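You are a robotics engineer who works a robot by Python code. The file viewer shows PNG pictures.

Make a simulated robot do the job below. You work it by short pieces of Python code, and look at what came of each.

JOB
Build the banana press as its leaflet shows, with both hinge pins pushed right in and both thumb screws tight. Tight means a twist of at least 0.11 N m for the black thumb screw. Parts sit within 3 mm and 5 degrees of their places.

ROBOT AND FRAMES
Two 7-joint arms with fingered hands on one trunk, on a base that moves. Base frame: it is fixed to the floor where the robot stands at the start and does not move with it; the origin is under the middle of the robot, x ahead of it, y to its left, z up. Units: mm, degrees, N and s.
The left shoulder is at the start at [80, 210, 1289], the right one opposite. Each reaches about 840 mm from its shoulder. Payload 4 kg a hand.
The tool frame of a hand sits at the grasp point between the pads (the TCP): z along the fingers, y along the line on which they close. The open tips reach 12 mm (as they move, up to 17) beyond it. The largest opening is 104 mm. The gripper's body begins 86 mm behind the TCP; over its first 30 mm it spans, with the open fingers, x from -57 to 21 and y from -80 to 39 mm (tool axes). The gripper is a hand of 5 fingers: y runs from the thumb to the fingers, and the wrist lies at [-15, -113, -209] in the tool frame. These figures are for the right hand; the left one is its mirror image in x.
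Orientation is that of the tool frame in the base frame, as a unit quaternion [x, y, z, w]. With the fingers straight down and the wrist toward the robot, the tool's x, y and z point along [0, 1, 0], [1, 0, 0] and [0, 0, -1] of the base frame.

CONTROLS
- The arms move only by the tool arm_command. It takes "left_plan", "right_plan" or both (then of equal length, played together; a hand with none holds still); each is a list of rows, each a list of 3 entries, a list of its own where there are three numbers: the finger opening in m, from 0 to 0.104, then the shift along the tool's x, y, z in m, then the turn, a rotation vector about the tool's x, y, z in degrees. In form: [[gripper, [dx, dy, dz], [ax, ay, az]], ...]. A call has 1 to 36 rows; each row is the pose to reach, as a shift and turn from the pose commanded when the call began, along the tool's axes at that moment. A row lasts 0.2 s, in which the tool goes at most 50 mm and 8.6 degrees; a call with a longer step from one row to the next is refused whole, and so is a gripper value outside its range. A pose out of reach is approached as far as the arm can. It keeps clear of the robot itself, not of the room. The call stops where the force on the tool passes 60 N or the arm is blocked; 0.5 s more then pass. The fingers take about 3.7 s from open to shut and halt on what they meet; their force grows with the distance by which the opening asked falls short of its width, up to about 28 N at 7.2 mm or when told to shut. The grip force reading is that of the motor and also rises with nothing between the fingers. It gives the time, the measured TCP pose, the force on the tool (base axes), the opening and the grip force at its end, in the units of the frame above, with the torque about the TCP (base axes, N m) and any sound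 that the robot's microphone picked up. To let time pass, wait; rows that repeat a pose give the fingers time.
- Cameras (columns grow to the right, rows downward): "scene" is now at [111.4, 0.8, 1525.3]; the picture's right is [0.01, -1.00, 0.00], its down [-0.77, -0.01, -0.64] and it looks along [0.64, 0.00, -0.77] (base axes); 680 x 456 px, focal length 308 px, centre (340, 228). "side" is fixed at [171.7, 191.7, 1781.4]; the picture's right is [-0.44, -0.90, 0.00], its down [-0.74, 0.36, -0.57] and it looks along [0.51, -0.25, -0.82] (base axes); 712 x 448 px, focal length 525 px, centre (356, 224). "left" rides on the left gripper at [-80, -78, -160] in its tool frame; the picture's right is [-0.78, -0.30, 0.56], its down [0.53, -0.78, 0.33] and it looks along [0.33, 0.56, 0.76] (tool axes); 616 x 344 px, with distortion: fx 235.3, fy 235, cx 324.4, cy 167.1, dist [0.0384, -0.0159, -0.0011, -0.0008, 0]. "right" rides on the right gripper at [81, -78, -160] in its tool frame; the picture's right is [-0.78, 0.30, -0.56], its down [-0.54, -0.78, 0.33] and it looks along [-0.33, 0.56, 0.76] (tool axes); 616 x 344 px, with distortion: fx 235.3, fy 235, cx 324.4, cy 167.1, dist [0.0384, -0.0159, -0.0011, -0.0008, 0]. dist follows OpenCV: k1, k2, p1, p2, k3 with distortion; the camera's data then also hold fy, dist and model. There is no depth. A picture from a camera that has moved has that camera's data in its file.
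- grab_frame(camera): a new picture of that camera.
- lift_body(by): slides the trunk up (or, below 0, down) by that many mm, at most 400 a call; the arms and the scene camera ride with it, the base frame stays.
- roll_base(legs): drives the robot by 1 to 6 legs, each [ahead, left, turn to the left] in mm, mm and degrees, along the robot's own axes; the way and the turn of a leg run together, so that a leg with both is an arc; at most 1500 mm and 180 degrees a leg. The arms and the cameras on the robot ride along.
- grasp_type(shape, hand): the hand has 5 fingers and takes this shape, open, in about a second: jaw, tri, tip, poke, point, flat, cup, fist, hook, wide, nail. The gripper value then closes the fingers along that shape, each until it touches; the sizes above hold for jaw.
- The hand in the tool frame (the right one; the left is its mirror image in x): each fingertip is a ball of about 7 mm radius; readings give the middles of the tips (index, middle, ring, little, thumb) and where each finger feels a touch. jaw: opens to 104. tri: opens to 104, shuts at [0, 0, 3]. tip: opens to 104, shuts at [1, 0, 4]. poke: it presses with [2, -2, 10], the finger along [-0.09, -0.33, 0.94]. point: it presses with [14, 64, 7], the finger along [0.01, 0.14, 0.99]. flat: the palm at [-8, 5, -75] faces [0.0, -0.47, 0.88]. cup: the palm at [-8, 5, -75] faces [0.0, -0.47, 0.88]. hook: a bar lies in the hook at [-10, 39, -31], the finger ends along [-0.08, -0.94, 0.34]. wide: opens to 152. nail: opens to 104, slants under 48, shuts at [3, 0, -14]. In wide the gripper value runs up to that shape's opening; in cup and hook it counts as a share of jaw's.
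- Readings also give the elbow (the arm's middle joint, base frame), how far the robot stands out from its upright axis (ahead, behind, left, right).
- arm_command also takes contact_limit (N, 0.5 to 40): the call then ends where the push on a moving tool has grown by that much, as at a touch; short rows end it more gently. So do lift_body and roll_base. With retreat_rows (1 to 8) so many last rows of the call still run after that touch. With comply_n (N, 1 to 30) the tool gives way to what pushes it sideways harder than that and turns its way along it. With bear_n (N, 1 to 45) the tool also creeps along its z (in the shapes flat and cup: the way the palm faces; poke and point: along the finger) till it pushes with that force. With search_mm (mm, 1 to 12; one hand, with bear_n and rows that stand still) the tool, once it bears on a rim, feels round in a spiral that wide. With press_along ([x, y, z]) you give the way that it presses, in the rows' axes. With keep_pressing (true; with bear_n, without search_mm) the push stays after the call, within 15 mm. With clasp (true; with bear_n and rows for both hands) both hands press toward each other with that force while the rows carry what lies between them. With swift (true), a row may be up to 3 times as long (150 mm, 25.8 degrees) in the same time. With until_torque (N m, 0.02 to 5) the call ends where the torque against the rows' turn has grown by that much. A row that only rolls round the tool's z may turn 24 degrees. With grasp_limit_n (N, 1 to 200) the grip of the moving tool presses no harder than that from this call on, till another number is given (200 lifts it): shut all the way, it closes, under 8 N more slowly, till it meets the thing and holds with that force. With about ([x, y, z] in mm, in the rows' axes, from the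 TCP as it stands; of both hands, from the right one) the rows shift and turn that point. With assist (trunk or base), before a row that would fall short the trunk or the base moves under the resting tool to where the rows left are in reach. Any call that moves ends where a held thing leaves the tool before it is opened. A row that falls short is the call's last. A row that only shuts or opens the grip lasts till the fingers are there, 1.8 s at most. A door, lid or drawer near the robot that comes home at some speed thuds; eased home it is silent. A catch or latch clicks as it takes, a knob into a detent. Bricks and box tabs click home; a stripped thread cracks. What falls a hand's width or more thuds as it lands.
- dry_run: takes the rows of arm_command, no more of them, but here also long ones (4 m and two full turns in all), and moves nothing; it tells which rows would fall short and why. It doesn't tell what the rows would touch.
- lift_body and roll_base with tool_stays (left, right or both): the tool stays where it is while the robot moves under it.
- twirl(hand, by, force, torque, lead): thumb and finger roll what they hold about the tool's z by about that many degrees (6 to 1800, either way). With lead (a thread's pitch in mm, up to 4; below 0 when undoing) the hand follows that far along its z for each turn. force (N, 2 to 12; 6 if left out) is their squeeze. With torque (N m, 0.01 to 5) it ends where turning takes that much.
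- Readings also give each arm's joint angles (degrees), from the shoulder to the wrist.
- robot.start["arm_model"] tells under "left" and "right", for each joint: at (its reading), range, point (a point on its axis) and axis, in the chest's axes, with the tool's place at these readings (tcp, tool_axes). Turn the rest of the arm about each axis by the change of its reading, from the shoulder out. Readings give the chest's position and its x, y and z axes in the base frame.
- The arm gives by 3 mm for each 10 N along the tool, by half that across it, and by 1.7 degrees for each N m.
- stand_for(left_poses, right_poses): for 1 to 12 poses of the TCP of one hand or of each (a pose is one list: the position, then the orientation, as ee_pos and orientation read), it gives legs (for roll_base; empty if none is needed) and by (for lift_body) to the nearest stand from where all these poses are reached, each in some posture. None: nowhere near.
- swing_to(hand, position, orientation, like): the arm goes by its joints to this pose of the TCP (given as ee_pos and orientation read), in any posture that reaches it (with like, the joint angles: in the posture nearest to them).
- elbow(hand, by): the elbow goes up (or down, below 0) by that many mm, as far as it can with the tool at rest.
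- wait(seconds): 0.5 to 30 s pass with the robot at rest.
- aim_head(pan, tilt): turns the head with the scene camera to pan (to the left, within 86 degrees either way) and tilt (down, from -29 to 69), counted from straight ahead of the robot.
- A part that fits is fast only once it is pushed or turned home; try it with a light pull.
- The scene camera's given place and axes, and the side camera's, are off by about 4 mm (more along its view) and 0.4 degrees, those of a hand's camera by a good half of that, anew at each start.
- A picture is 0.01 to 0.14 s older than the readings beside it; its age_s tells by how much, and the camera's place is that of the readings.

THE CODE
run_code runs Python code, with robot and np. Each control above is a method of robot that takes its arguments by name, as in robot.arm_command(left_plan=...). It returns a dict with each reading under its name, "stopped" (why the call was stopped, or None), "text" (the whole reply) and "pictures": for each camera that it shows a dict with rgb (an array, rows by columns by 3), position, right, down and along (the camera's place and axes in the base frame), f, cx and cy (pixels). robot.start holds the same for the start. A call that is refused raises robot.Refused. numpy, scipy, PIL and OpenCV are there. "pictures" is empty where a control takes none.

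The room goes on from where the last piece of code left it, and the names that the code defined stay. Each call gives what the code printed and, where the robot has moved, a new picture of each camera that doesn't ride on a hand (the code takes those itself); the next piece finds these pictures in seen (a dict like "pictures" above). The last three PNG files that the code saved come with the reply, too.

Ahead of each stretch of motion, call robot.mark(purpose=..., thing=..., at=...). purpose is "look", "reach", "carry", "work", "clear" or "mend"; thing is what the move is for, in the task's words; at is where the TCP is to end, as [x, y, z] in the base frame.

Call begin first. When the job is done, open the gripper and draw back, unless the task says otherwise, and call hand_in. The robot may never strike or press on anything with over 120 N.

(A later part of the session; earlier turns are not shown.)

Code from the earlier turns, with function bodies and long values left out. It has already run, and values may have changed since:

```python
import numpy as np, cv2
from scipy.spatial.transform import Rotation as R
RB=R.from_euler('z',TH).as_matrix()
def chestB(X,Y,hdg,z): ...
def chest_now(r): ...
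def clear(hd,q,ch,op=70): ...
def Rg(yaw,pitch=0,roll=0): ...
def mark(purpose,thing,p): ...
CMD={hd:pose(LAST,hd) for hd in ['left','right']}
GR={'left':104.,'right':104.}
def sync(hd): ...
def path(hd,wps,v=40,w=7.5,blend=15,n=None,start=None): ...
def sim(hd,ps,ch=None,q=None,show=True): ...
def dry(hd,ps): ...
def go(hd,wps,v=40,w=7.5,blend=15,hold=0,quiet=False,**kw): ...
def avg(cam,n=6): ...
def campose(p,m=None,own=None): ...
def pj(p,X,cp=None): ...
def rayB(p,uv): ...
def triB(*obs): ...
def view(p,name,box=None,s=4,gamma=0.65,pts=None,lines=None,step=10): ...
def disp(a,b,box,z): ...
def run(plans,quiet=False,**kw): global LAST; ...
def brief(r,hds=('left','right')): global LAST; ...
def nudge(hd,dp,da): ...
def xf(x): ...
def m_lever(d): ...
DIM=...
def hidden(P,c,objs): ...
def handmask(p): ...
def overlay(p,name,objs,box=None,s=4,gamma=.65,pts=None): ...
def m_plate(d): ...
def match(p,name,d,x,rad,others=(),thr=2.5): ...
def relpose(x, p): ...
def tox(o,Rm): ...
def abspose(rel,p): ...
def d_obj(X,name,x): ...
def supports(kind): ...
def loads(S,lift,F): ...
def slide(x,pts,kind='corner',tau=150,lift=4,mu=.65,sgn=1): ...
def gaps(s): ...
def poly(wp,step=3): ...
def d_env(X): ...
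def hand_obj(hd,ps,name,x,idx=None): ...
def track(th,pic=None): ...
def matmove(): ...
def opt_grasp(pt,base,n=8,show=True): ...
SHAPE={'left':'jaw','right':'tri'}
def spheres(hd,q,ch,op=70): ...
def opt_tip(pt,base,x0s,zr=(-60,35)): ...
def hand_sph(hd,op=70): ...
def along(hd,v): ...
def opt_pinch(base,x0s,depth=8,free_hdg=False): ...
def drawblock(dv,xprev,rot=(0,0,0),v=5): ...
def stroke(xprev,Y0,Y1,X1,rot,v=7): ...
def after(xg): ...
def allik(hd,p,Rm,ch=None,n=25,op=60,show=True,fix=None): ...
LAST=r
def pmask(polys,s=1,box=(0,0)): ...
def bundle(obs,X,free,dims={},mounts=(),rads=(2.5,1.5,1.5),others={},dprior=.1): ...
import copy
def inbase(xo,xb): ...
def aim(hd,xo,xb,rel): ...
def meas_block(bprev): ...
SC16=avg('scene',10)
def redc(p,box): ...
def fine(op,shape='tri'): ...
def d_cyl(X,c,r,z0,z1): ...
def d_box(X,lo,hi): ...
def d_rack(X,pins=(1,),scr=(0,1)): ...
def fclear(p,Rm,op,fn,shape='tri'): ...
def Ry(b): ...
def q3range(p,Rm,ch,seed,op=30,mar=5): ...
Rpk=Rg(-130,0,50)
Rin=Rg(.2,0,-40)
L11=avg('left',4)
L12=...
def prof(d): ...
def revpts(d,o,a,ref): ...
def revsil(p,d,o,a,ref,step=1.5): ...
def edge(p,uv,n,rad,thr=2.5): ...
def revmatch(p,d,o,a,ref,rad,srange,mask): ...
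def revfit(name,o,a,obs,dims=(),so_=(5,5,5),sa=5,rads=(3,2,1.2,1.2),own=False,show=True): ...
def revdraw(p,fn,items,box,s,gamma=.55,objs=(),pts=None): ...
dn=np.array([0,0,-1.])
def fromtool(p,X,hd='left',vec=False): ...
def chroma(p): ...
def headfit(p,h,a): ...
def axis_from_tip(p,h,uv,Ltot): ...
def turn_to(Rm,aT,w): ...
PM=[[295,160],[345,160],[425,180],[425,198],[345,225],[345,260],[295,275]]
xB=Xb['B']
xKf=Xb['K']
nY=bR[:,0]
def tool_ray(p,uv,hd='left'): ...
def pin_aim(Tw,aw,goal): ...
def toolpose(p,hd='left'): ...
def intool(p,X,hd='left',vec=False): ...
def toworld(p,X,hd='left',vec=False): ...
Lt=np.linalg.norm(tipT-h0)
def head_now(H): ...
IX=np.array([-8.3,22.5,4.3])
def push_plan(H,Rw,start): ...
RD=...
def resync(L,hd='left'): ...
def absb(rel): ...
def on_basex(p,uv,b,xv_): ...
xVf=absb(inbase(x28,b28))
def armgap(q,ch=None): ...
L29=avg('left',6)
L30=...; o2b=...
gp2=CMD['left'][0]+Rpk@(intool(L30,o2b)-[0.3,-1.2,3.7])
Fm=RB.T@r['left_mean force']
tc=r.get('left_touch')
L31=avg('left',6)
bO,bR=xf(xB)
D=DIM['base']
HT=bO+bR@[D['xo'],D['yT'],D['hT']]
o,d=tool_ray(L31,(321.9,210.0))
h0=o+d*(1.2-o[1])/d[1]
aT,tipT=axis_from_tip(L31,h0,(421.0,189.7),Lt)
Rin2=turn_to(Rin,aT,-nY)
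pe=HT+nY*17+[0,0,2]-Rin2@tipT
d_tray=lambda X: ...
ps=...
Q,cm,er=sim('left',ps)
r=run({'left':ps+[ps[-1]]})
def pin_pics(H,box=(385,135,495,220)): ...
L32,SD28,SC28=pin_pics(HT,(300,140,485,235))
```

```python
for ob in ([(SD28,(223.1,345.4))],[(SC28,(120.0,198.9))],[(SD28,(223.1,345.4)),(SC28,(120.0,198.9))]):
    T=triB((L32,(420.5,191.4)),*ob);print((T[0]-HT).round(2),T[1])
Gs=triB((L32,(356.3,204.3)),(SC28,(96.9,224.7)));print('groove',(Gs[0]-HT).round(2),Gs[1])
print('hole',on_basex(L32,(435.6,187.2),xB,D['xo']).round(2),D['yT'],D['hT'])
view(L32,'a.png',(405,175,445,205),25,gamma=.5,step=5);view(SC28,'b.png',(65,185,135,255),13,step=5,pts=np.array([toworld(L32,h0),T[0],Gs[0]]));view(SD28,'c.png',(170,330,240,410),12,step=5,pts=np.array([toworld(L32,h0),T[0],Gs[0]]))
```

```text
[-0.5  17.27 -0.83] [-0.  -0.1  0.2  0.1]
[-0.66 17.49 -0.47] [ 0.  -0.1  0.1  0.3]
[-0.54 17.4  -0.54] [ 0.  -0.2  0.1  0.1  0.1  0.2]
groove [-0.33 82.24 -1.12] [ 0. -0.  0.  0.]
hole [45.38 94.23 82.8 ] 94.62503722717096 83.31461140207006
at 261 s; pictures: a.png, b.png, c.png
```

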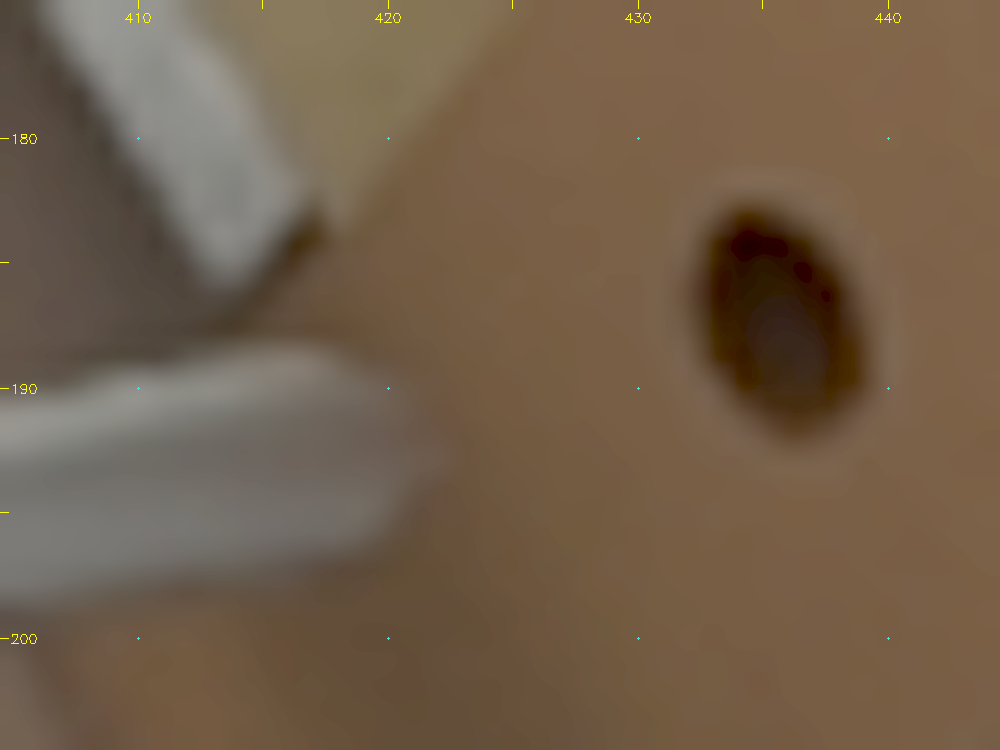

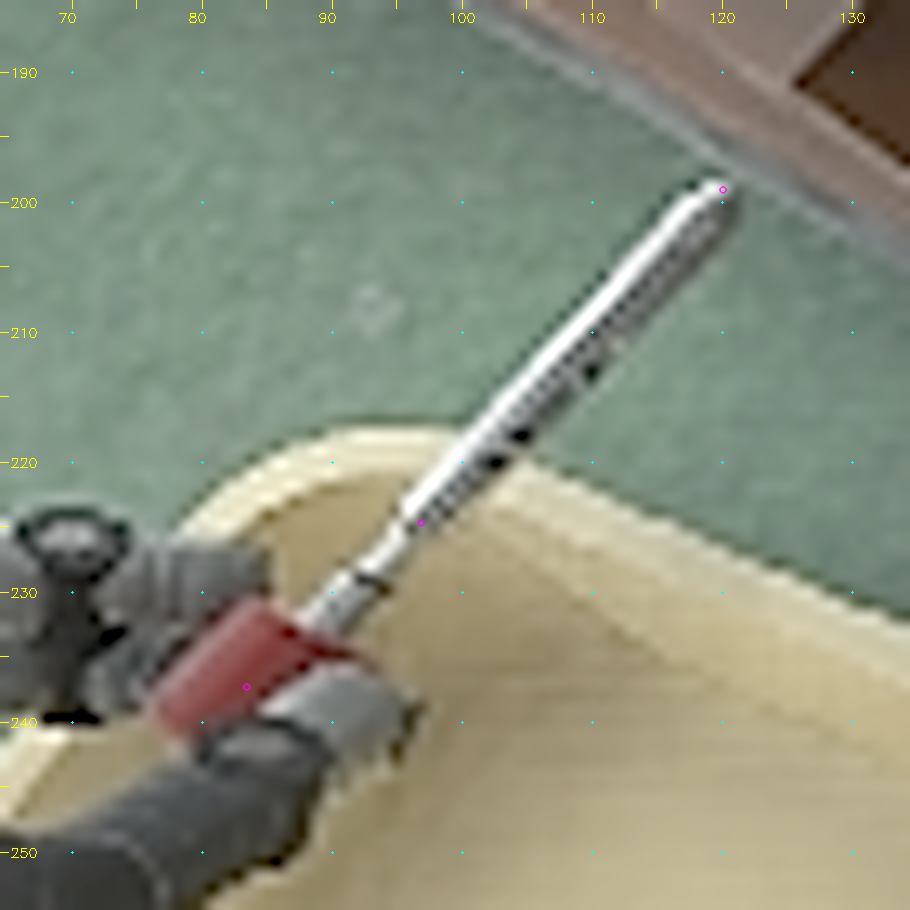

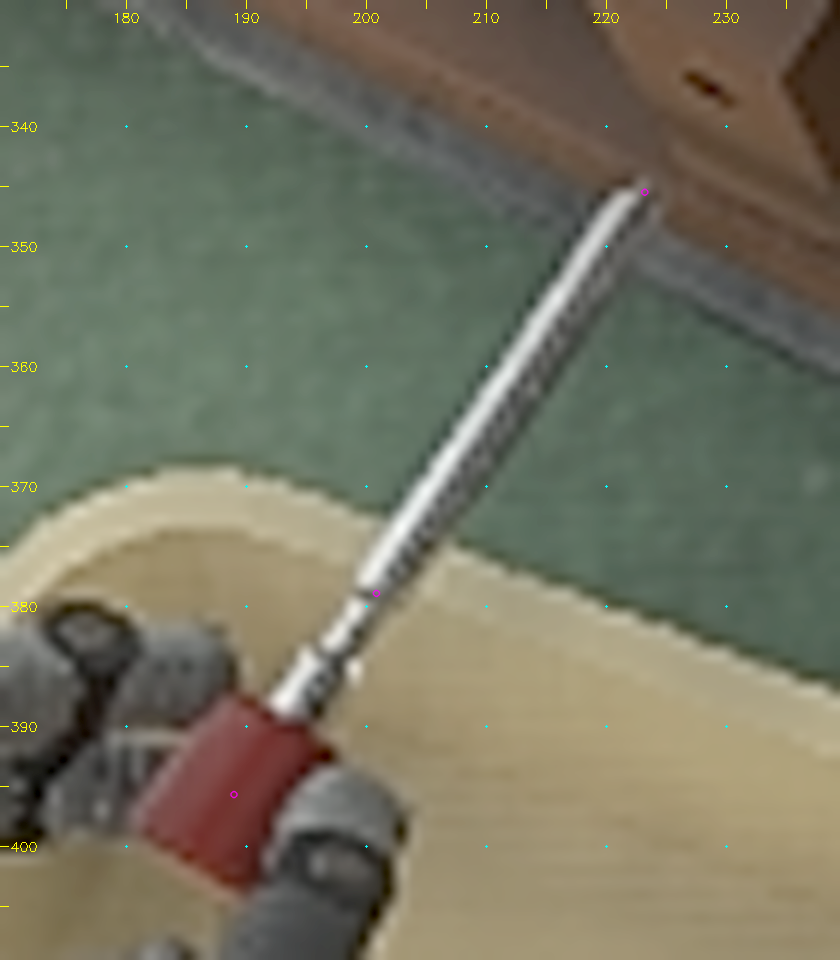

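```python
D['hT']=83.0;HT=bO+bR@[D['xo'],D['yT']-.2,D['hT']]
Tw=triB((L32,(420.8,192.0)),(SD28,(223.0,345.5)),(SC28,(120.0,199.0)))[0];aw=Tw-Gs[0];aw/=np.linalg.norm(aw);aw=.5*(aw-nY);aw/=np.linalg.norm(aw);print((Tw-HT).round(2),aw)
tipT=intool(L32,Tw);aT=intool(L32,aw,vec=True);h0=tipT-95.5*aT;print(h0)
t=pin_aim(Tw,aw,HT)
mark('work','second hinge pin',t[0]-nY*85)
r=run({'left':[(t[0]-nY*s,t[1],10.5) for s in [-13,-8.5,-4.5,-1.5,1,4,7.5]+list(np.r_[12:66:4.5])+[68]*4]},contact_limit=3.5)
L33,SD29,SC29=pin_pics(HT,(290,140,475,245))
```

```text
[-1.38 17.69  0.13] [-0.005 -1.     0.007]
[2.949 1.605 4.683]
  off left [-1.6  1.9  0.5] [-0.1  0.1  0.1]
t 265.9 stopped: None | chest [  20.5  -53.1 1267.3] -45.3
  left [ 602.5 -134.8  917.8] F [-0.   0.8  2.8] T [-0.05  0.   -0.03] op 17.2 gf 26.9 q [ 57.  -1. -17. 105.  33. -60.  17.] elb [196.  42. 966.]
   left_mean force : [0.66 0.64 1.96]
   left_touch : [[-7.3, 10.7, 4.2], [7.8, 12.0, 2.6], None, None, [-0.2, -8.8, 2.9]]
n [89, 394, 146, 156, 585, 148, 134, 638, 147] rms 0.323
  {}
tip [ -0.34 -66.7   -1.01] head [-0.73 28.8  -1.42]
at 266 s; pictures: scene, side, a.png, b.png, c.png
```

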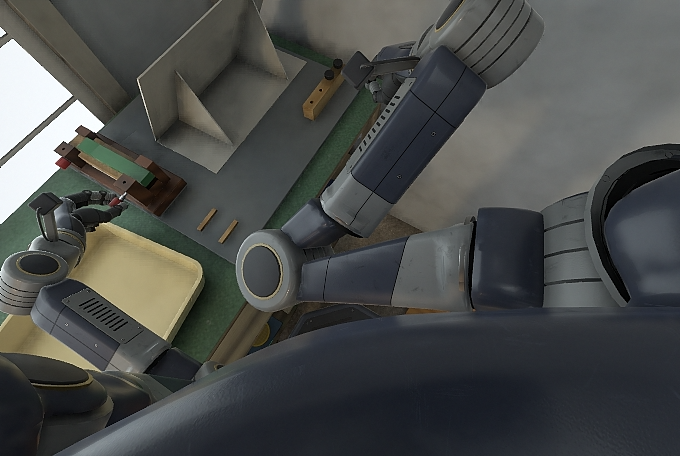

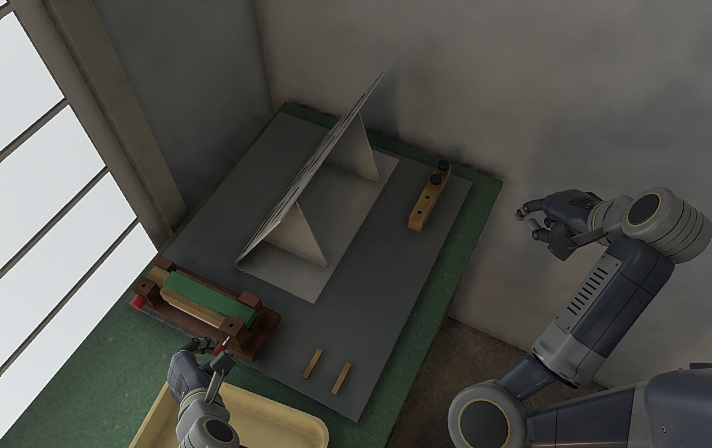

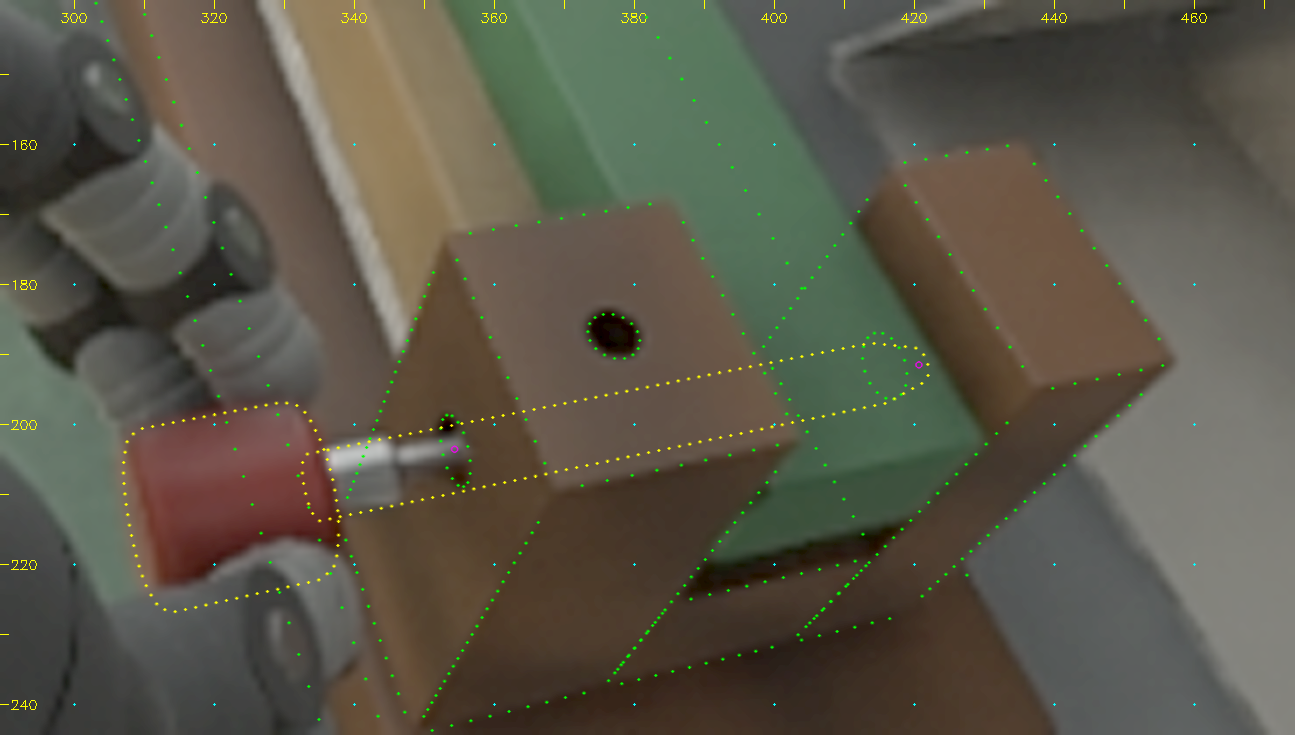

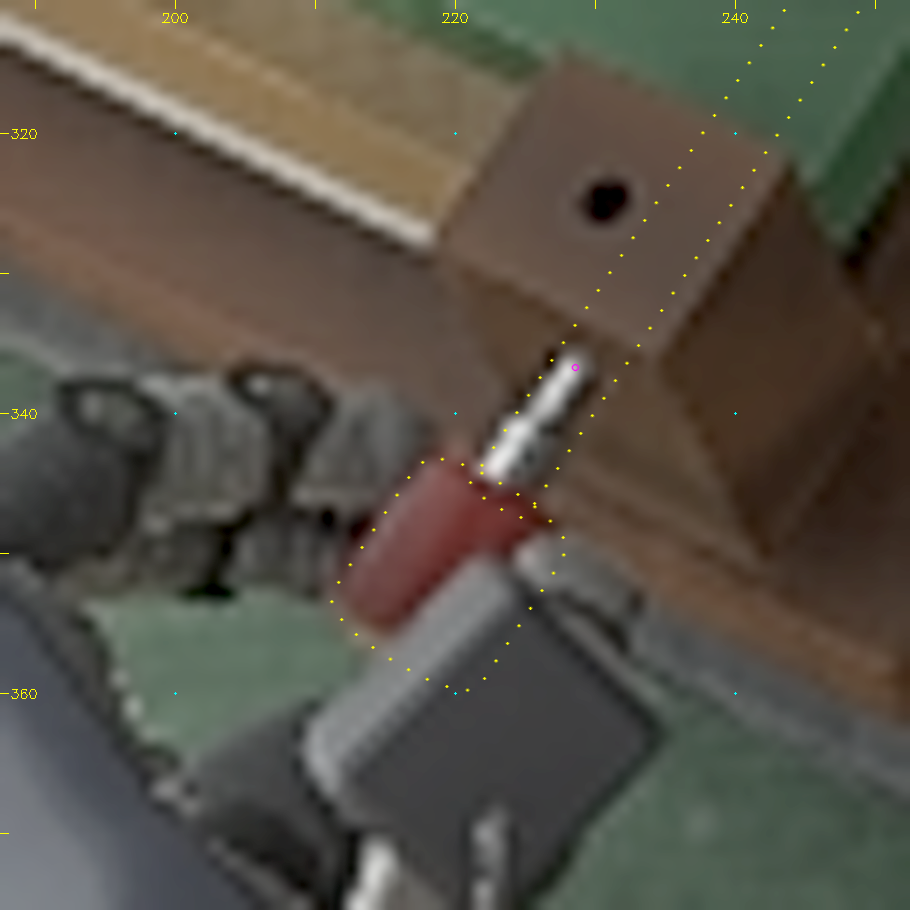

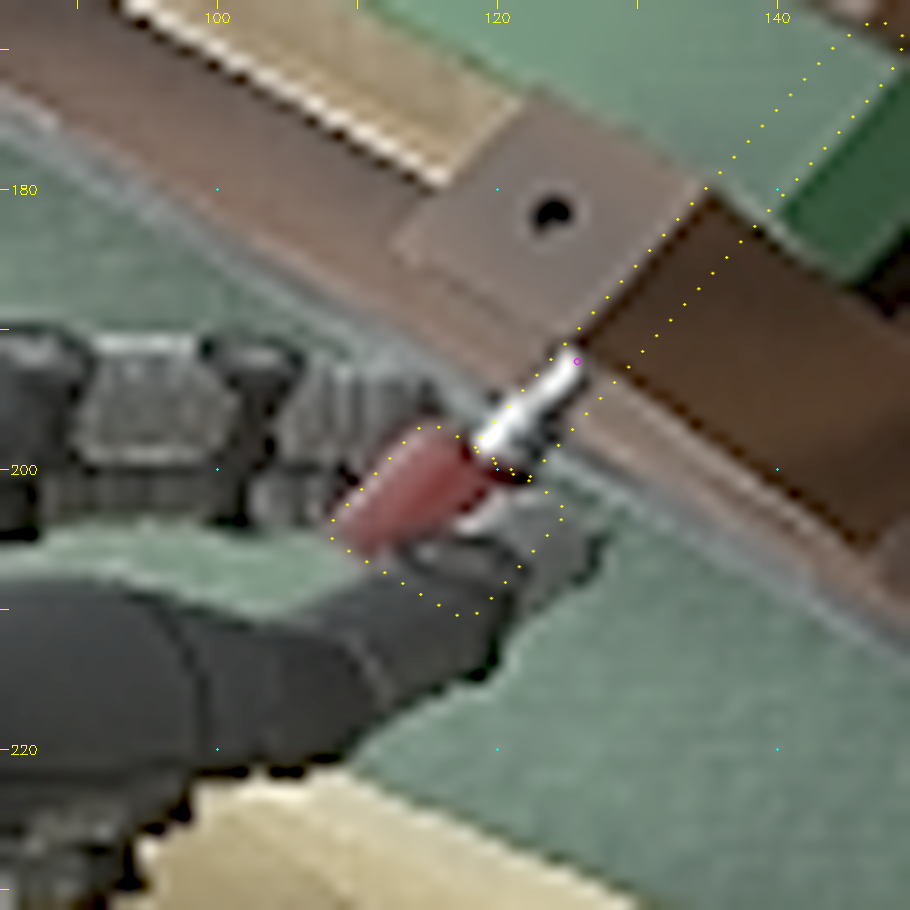

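```python
pn,Rm=CMD['left']
r=run({'left':[(pn-nY*s+[.5,0,z],Rm,10.5) for s,z in ((2,1.2),(4.5,1.9),(7,1.9),(8.5,1.9),(10,1.9),(11.5,1.9),(12,1.9),(12,1.9),(12,1.9),(12,1.9))]},contact_limit=4)
L34,SD30,SC30=pin_pics(HT,(290,150,410,245))
```

```text
off left [-1.5  1.3  0. ] [-0.1  0.1 -0.1]
t 268.1 stopped: None | chest [  20.6  -52.8 1267.3] -45.3
  left [ 603.1 -147.4  919.2] F [-0.4  1.6 -0.4] T [ 0.02 -0.01 -0.08] op 17.2 gf 25.7 q [ 56.  -0. -18. 105.  31. -59.  20.] elb [203.  39. 967.]
   left_mean force : [-1.06  1.68 -0.53]
   left_touch : [[-7.2, 12.2, 5.8], [7.6, 12.4, 2.2], None, None, [0.0, -9.3, 3.8]]
n [87, 368, 138, 157, 579, 146, 134, 634, 147] rms 0.328
  {}
tip [ -0.38 -78.56   0.44] head [-0.56 16.94  0.13]
at 268 s; pictures: scene, side, a.png, b.png, c.png
```

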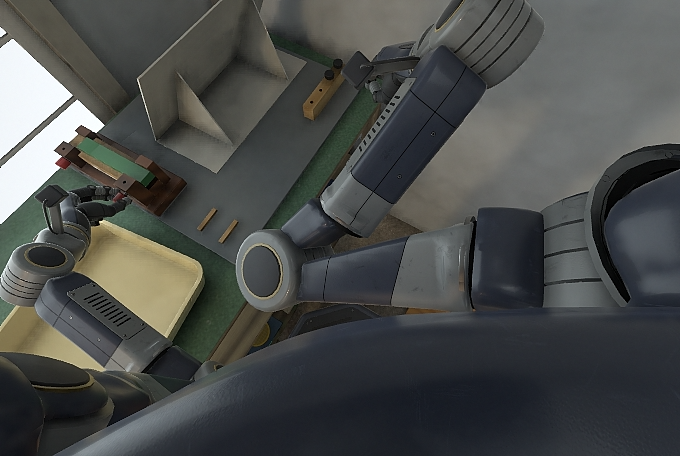

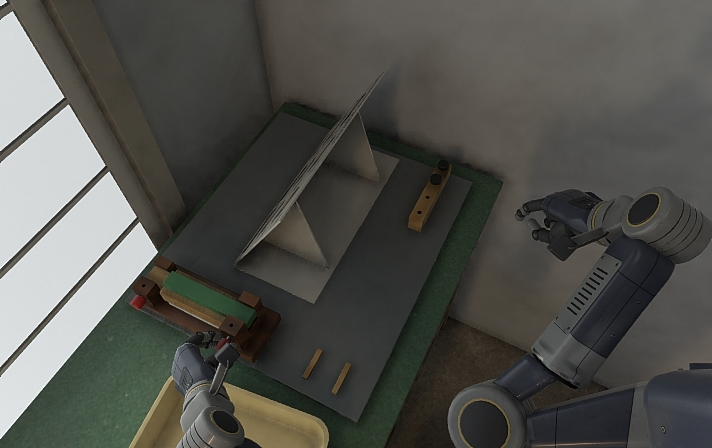

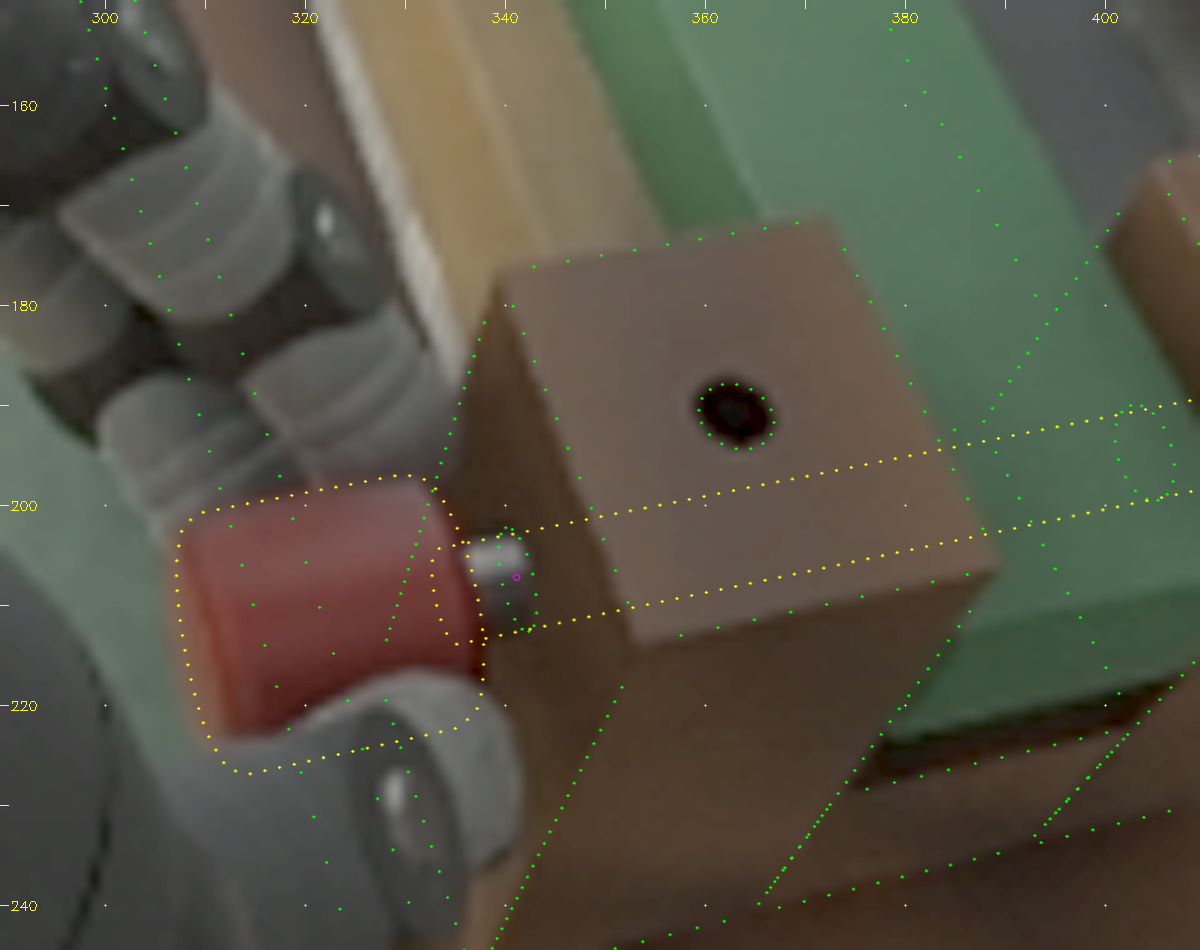

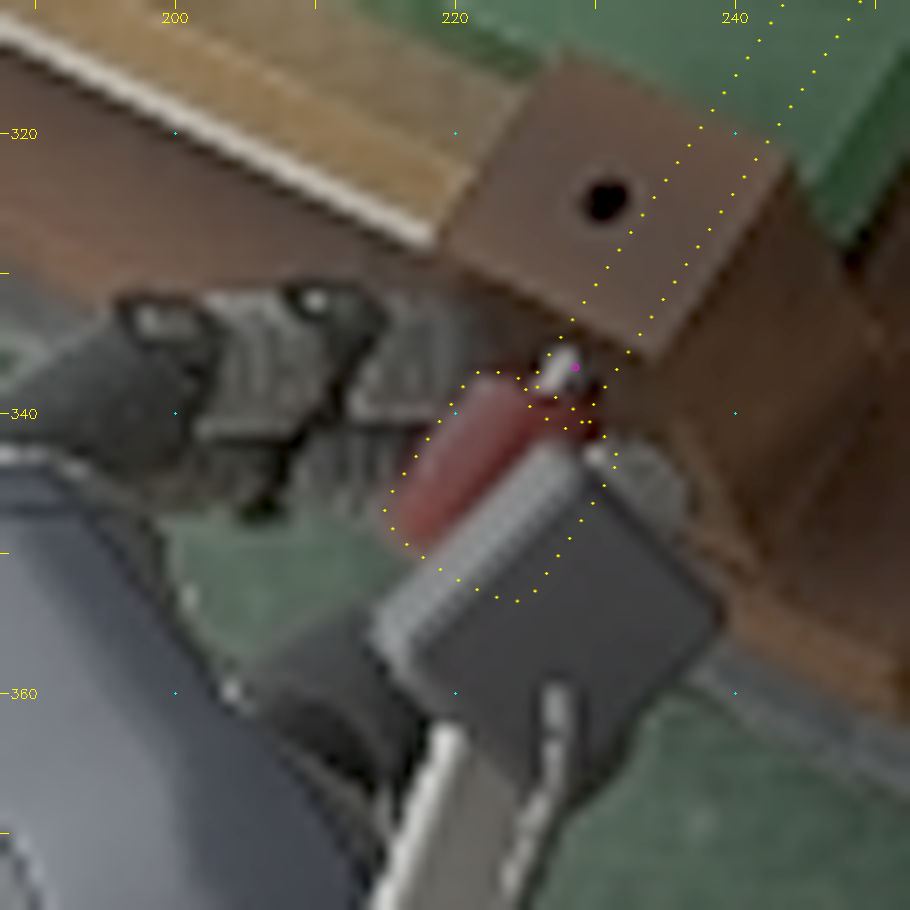

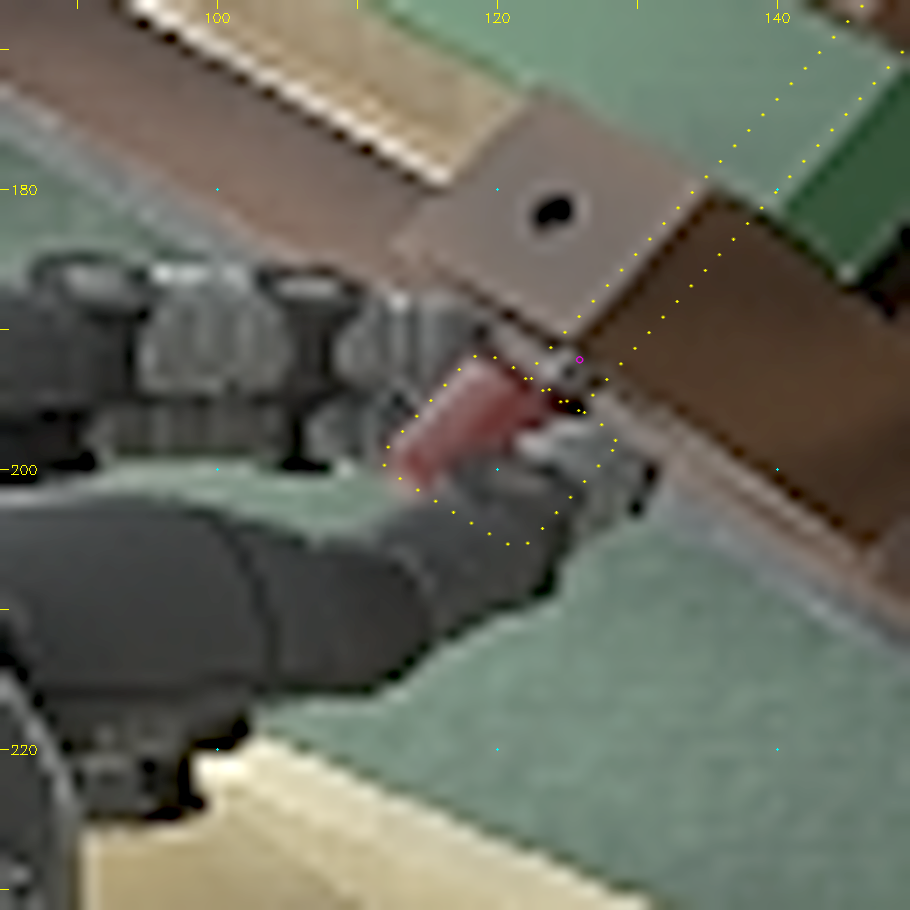

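```python
tw,Rw=toolpose(L34);CMD['left']=(tw-nY*1,Rw);Rw2=R.from_euler('x',8,degrees=True).as_matrix()@Rw
st=tw+nY*.5;pA=HT+nY*41+[0,0,1]-Rw2@IX;back=st+nY*((pA-st)@nY)
ps=path('left',[(back,Rw2,31),(pA,Rw2,31)],v=16,blend=5,start=(st,Rw));ps=[(a,b,31) for a,b,_ in ps]
cl=[fclear(*pp,d_tray).round() for pp in ps];print(cl,(Rw2@[0,0,1]).round(2),(Rw@[0,0,1]).round(2))
if min(cl)>9:
    r=run({'left':[(st,Rw,10.5),(st,Rw,31)]+ps})
    r=run({'left':[(pA-nY*s,Rw2,31) for s in np.r_[2:17:1.5]]},contact_limit=5)
    L35=avg('left',6);L35['mask']=[[[280,140],[335,160],[335,260],[280,275]]];SD31=avg('side',8);SC31=avg('scene',10)
    bundle([(p,n,k) for p in (L35,SD31,SC31) for n,k in (('block','K'),('base','B'),('lever','V'))],{'K':xKf,'B':xB,'V':xVf},{},rads=(3,1.5,1.2))
    RD0=copy.deepcopy(RD)
    for p in (L35,SC31):
        oo,a=revfit('pin',HT+nY*11,-nY,[(p,(0,0),[])],so_=(.3,3,.3),sa=.3,dims=('H','R'),rads=(2,1.5,1.2));print('outer end',((oo-HT)@nY+RD['pin']['H']).round(2));RD=copy.deepcopy(RD0)
    print('index',toworld(L35,IX)-HT,'base moved',disp(SD28,SD31,(240,290,285,345),900)[3])
    revdraw(L35,'a.png',[('pin',HT+nY*10.6,-nY)],(290,130,470,240),7,objs=[('base',xB)]);view(SC31,'b.png',(45,125,165,225),9,gamma=.6)
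```

```text
[np.float64(22.0), np.float64(20.0), np.float64(19.0), np.float64(16.0), np.float64(14.0)] [ 0.02 -0.57 -0.82] [ 0.02 -0.68 -0.73]
  off left [-0.2 -1.3  0.6] [-0.1  0.3  0. ]
t 270.6 stopped: None | chest [  20.6  -53.1 1267.3] -45.3
  left [ 581.9 -115.2  913.3] F [0.4 0.4 0.5] T [ 0.02  0.04 -0.01] op 29.4 gf 0.1 q [ 57.  -4. -16. 111.  24. -65.  16.] elb [183.  36. 971.]
  off left [1.5 5.1 0.9] [0.  0.3 0.2]
t 273.1 stopped: stopped in row 10 (left hand): the force on the tool changed by as much as was asked; the commanded pose now lies on the row's line, as far along as the tool got | chest [  20.6  -52.5 1267.3] -45.3
  left [ 583.7 -124.4  913.6] F [ 0.3  3.5 -0.2] T [0.06 0.03 0.1 ] op 31.4 gf 0.1 q [ 55.  -3. -18. 111.  22. -64.  19.] elb [187.  38. 969.]
   left_touch : [[-12.4, 23.4, 11.3], None, None, None, None]
   stopped in row 10 (left hand) : the force on the tool changed by as much as was asked; the commanded pose now lies on the row's line, as far along as the tool got
n [102, 527, 150, 156, 581, 149, 133, 632, 147] rms 0.325
  {}
pin [ 604.49 -152.39  912.72] [ 0.004 -1.    -0.   ] +- [0.16 0.13 0.26 0.28 0.3 ] n 65 rms 0.4 {'H': (10.92, 0.11), 'R': (10.76, 0.09)}
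outer end 22.09
pin [ 604.88 -152.48  912.9 ] [ 0.003 -1.     0.   ] +- [0.25 0.29 0.26 0.3  0.3 ] n 30 rms 0.36 {'H': (10.3, 0.29), 'R': (11.14, 0.26)}
outer end 21.37
index [ 0.655 32.048  1.393] base moved [ 0.1 -0.1 -0. ]
at 273 s; pictures: scene, side, a.png, b.png
```

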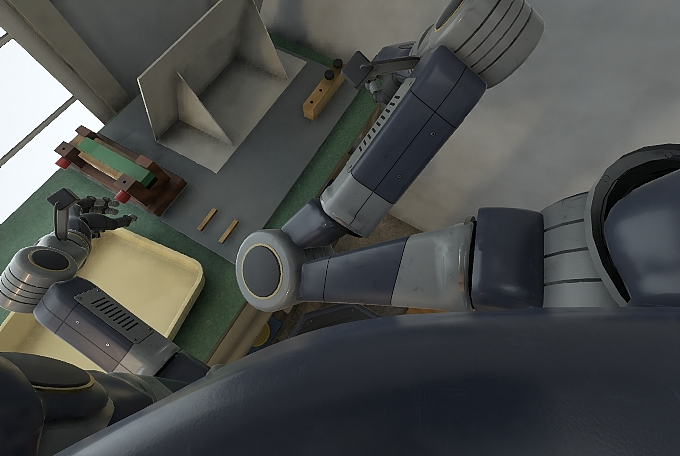

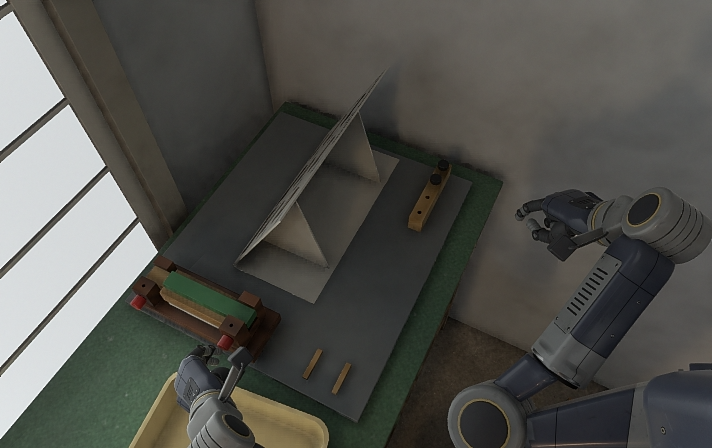

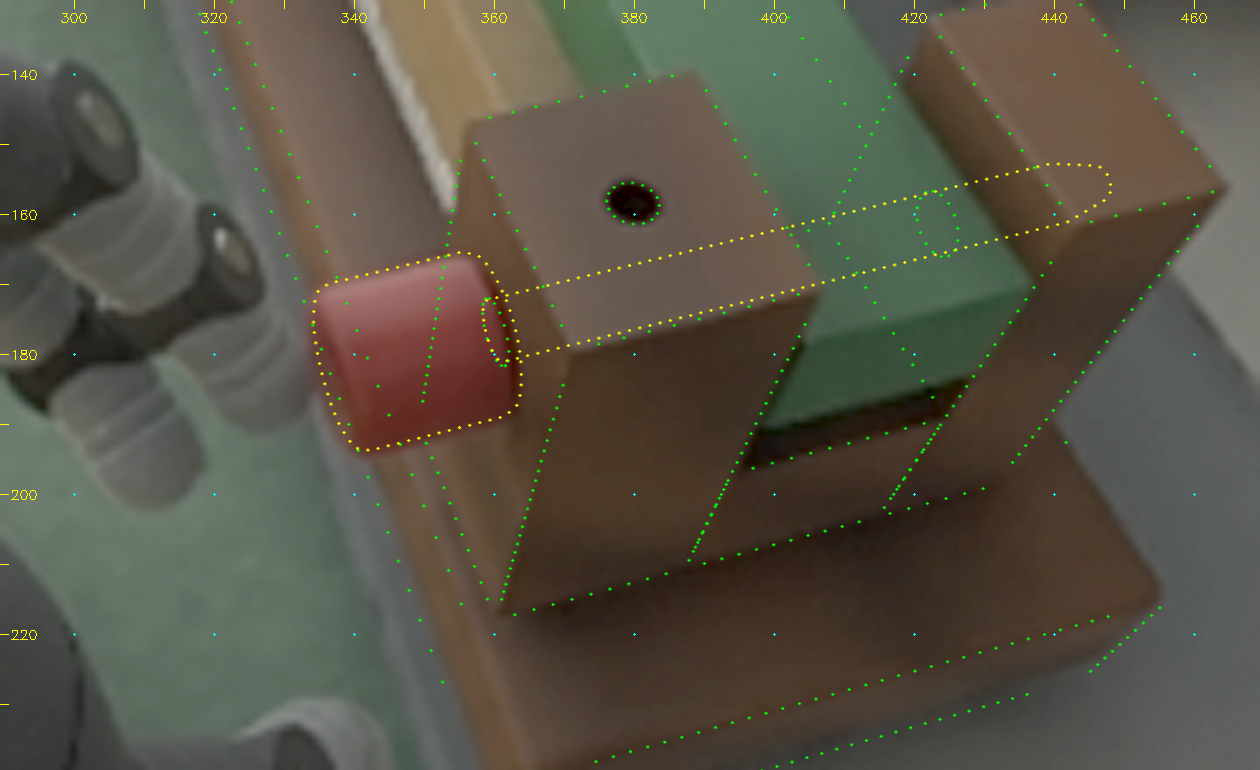

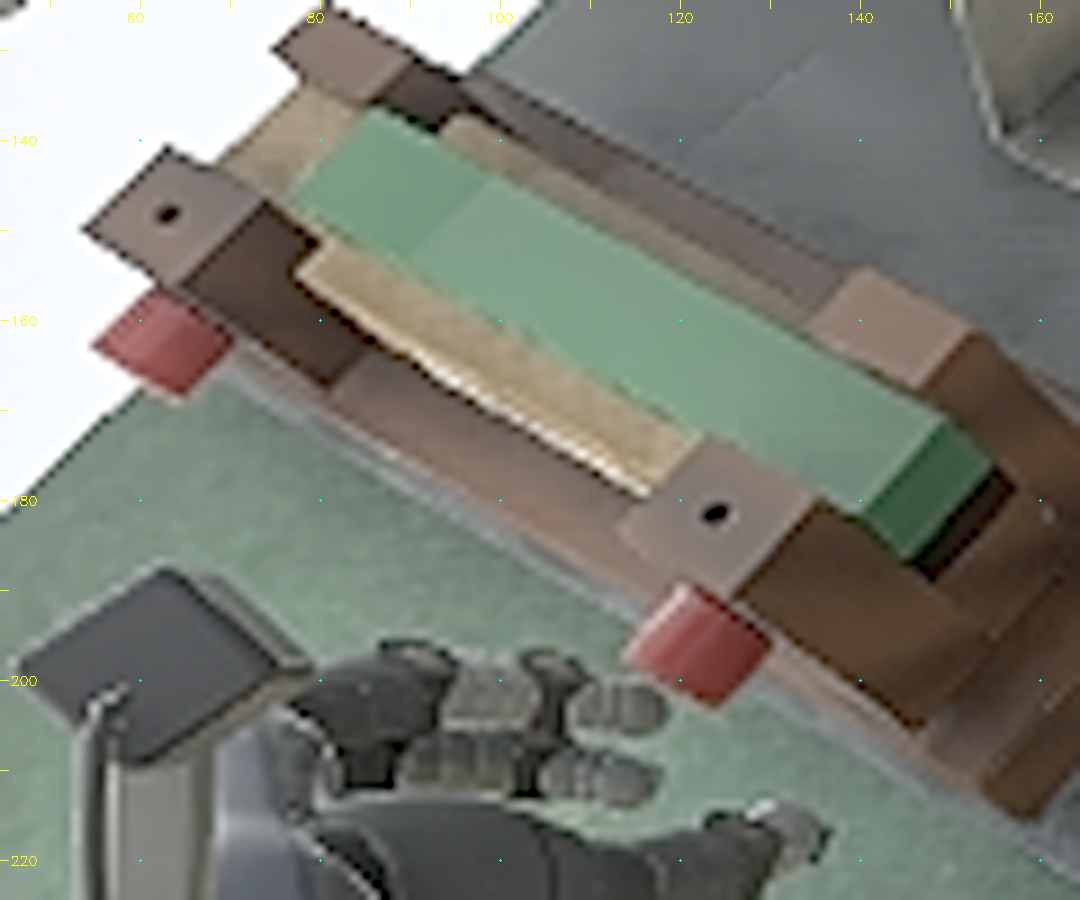

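```python
RD['scr'].update(R=12.3,H=6.8,b=1.)
sq=lambda p,X,r_:(lambda c:[[c[0]-r_,c[1]-r_],[c[0]+r_,c[1]-r_],[c[0]+r_,c[1]+r_],[c[0]-r_,c[1]+r_]])(pj(p,X)[0])
def hullmask(p,o,grow=1.25):
    h=revsil(p,RD['scr'],o,dn,campose(p)[0]-o)[0]['hull'];return (h.mean(0)+(h-h.mean(0))*grow).tolist()
SCR=[np.array([422,-680.5,878.5]),np.array([422.5,-727,878.5])]
for i in (0,1):
    ob=[(p,(0,0),[hullmask(p,SCR[1-i])]) for p in (L30,L29,L31,L12,L11,SC16,SD31,SC31)]
    SCR[i],a=revfit('scr',SCR[i],dn,ob,dims=('R','H'),own=True,sa=1.)
revdraw(L30,'a.png',[('scr',s,dn) for s in SCR],(320,155,385,210),16,gamma=.45)
o,d=rayB(L30,(417.5,220));print('rack top',o+d*((np.array([420.7,-589])-o[:2])@d[:2])/(d[:2]@d[:2]))
SL=bO+bR@[D['xs'],D['yL'],D['tL']];ST=bO+bR@[D['xs'],D['yT'],D['tT']];print(SL,ST)
SHAPE['left']='tip'
for h in (-80,-90):
  c=chestB(19.5,-54.5,h,1267)
  for i in (0,1):
    for yaw in (-50,-65):
        ok=q3range(SCR[i]+[0,0,4],Rg(yaw),c,[10,50,-40,40,0,-90,20],op=36);print(h,i,yaw,[round(q[2]) for q in ok[:1]+ok[-1:]],ok[len(ok)//2].round() if ok else None)
c=chestB(20.5,-53,-45,1267)
for nm,S in (('low',SL),('tall',ST)):
    for yaw in (30,-10,-50,-90):
        ok=q3range(S+[0,0,35],Rg(yaw),c,[50,50,-50,70,40,-80,30+yaw],op=36);print(nm,yaw,[q.round().tolist() for q in ok[:1]+ok[-1:]])
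SHAPE['left']='tri'
```

```text
scr [ 421.24 -678.36  881.65] [ 0.007 -0.009 -1.   ] +- [0.65 1.3  0.85 0.75 0.89] n 255 rms 0.29 {'R': (12.39, 0.1), 'H': (5.56, 0.16)}
scr [ 421.66 -724.47  880.87] [-0.004 -0.01  -1.   ] +- [0.63 1.45 0.84 0.77 0.91] n 225 rms 0.31 {'R': (12.41, 0.11), 'H': (5.58, 0.18)}
rack top [ 420.612 -589.058  870.349]
[ 804.961 -177.195  911.004] [ 604.863 -177.852  934.517]
-80 0 -50 [-130, 40] [ 20.  51. -40.  48.   5. -64.  44.]
-80 0 -65 [-130, 40] [ 24.  50. -40.  50.  15. -58.  24.]
-80 1 -50 [-130, 40] [ 12.  62. -40.  27.  10. -55.  45.]
-80 1 -65 [-130, 40] [ 16.  60. -40.  30.  20. -50.  24.]
-90 0 -50 [-130, 40] [ 36.  45. -40.  60.   3. -68.  41.]
-90 0 -65 [-130, 40] [ 40.  44. -40.  61.  14. -62.  22.]
-90 1 -50 [-130, 40] [ 29.  54. -40.  44.   7. -61.  43.]
-90 1 -65 [-130, 40] [ 33.  53. -40.  46.  17. -56.  23.]
low 30 [[31.0, 90.0, -130.0, 38.0, 83.0, -63.0, 93.0], [4.0, 63.0, 40.0, 38.0, -64.0, -70.0, 52.0]]
low -10 [[44.0, 94.0, -130.0, 53.0, 85.0, -36.0, 59.0], [7.0, 56.0, 40.0, 53.0, -31.0, -63.0, -3.0]]
low -50 [[48.0, 91.0, -130.0, 42.0, 144.0, -32.0, -34.0], [18.0, 61.0, 40.0, 42.0, -6.0, -71.0, -52.0]]
low -90 []
tall 30 []
tall -10 [[50.0, 110.0, -130.0, 103.0, 56.0, -50.0, 109.0], [-21.0, 28.0, 40.0, 103.0, -26.0, -87.0, 6.0]]
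tall -50 [[62.0, 109.0, -130.0, 100.0, 65.0, -18.0, 56.0], [-6.0, 31.0, 40.0, 100.0, 3.0, -95.0, -38.0]]
tall -90 [[62.0, 105.0, -130.0, 84.0, 158.0, -31.0, -70.0], [17.0, 37.0, 20.0, 84.0, 26.0, -109.0, -68.0]]
at 273 s; pictures: a.png
```

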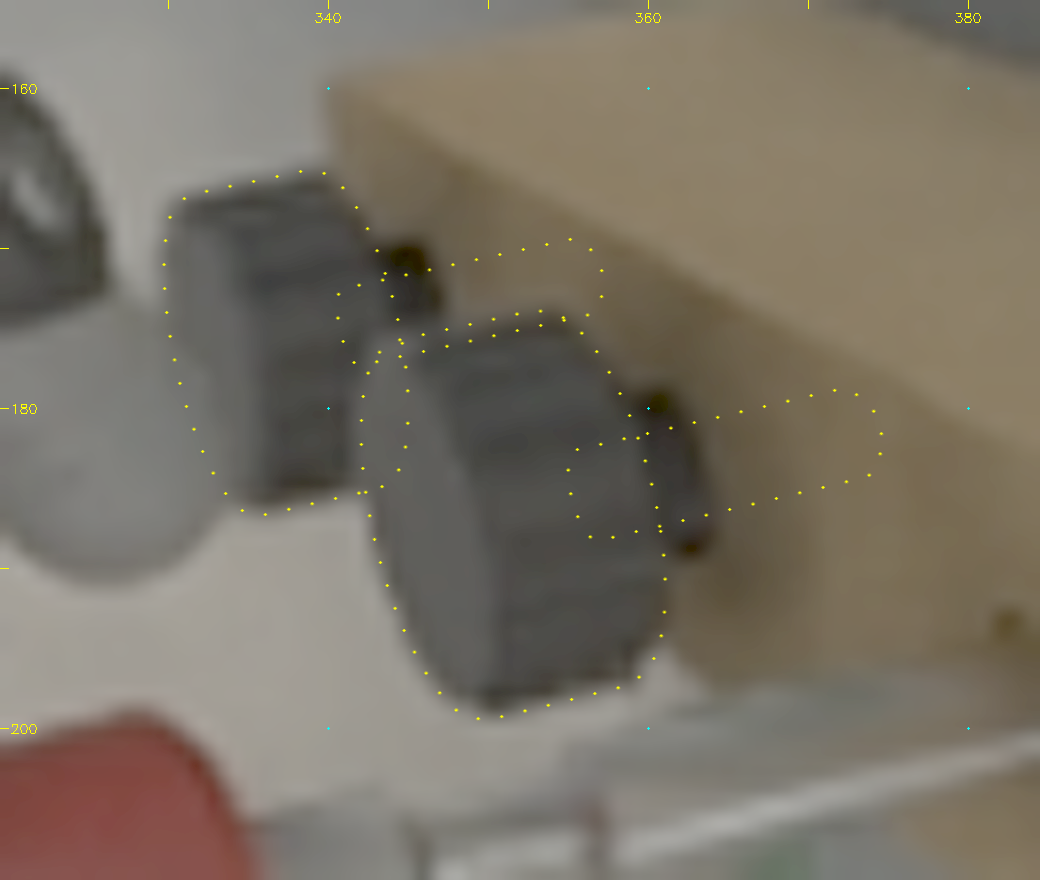

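```python
resync(L35);p0,R0_=CMD['left']
ps=path('left',[(p0+[0,14,5],R0_),(np.array([550,-100,975.]),Rg(-6,0,-18)),(np.array([490,-170,1000.]),Rg(-15,0,0))],v=36,w=8,blend=20);Q,cm,er=sim('left',ps)
cl=[clear('left',Q[-1],chestB(20,-54,h,1267),104).min(0)[[0,3]].round().tolist() for h in range(-45,-82,-5)];print(cl,[fclear(*pp,lambda X:d_obj(X,'base',xB)).round() for pp in ps],armgap(Q[-1]))
if er<1 and min(c[0] for c in cl)>50:
    mark('reach','first thumb screw',SCR[0])
    r=run({'left':ps})
    r=robot.grasp_type(shape='tip',hand='left');LAST=r;GR['left']=104;SHAPE['left']='tip';print(r['left_fingertips'])
    r=robot.roll_base(legs=[[0,0,-35]]);brief(r);sync('left');sync('right')
    RS=Rg(-50);gs=SCR[0]+[0,0,5]-RS@[-1,0,0]
    ps=path('left',[(gs+[0,40,75],RS,40),(gs+[0,0,42],RS,40)],v=36,w=8,blend=20);ps=[(a,b,40) for a,b,_ in ps];Q,cm,er=sim('left',ps)
    if er<1 and cm[:,:3].min()>30 and not r['stopped']:
        r=run({'left':ps+[ps[-1]]});print(r['left_fingertips'])
        L36=avg('left',6);revdraw(L36,'a.png',[('scr',s,dn) for s in SCR],(260,130,440,290),6,pts=np.array([toworld(L36,np.array(r['left_fingertips'][i])) for i in (0,4)]))
```

```text
sim rows 7 err 0.1 clear(stand,wall,rwall,bench) [126. 278. 548.  72.] q end [  33.   16.  -37.  126.  -12. -107.   29.]
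[[119.0, 85.0], [84.0, 85.0], [69.0, 85.0], [72.0, 85.0], [88.0, 85.0], [110.0, 85.0], [136.0, 85.0], [166.0, 85.0]] [np.float64(35.0), np.float64(41.0), np.float64(51.0), np.float64(57.0), np.float64(63.0), np.float64(78.0), np.float64(89.0)] 107.97881325478025
  off left [-0.8 -3.4  0.1] [-0.2 -0.4 -0.2]
t 275.7 stopped: None | chest [  20.7  -53.5 1267.3] -45.3
  left [ 489.2 -173.4 1000.1] F [-0.7 -0.2 -0.5] T [ 0.01 -0.02  0.02] op 29.9 gf 0.0 q [  32.   15.  -36.  126.  -12. -107.   29.] elb [289.  37. 976.]
[[0.6, 57.7, 1.2], [8.8, -3.4, -42.3], [25.1, -6.7, -54.2], [36.2, -8.0, -61.0], [-0.2, -58.4, 2.5]]
t 278.6 stopped: None | chest [  17.5  -55.4 1268. ] -80.4
  left [ 333.  -423.7  999.7] F [-0.  -0.9 -0.4] T [ 0.01 -0.03  0.  ] op 92.3 gf 0.0 q [  31.   15.  -36.  126.  -13. -107.   29.] elb [ 291. -135.  974.]
  right [ -90.5 -483.4 1088.8] F [-0.6  1.  -0.4] T [-0.01 -0.01  0.04] op 96.0 gf 0.0 q [ -61.   62.   64.  131.  -50. -103.  -46.] elb [  79. -236. 1122.]
sim rows 9 err 0.1 clear(stand,wall,rwall,bench) [ 98. 417.  78.  87.] q end [ 18.  51. -29.  54.   0. -70.  38.]
  off left [ 0.9  0.8 -0.2] [-0.   0.1  0.3]
t 281.9 stopped: None | chest [  18.7  -55.6 1267.2] -80.4
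  left [ 422.9 -676.9  928.5] F [-0.   0.1  0. ] T [ 0.03 -0.01 -0.01] op 39.9 gf 0.0 q [ 18.  51. -28.  55.  -0. -71.  38.] elb [ 347. -288. 1063.]
[[0.1, 27.0, 3.6], [8.9, -4.1, -45.9], [25.1, -6.7, -54.2], [36.2, -8.0, -61.0], [-0.3, -28.3, 3.0]]
at 282 s; pictures: scene, side, a.png
```

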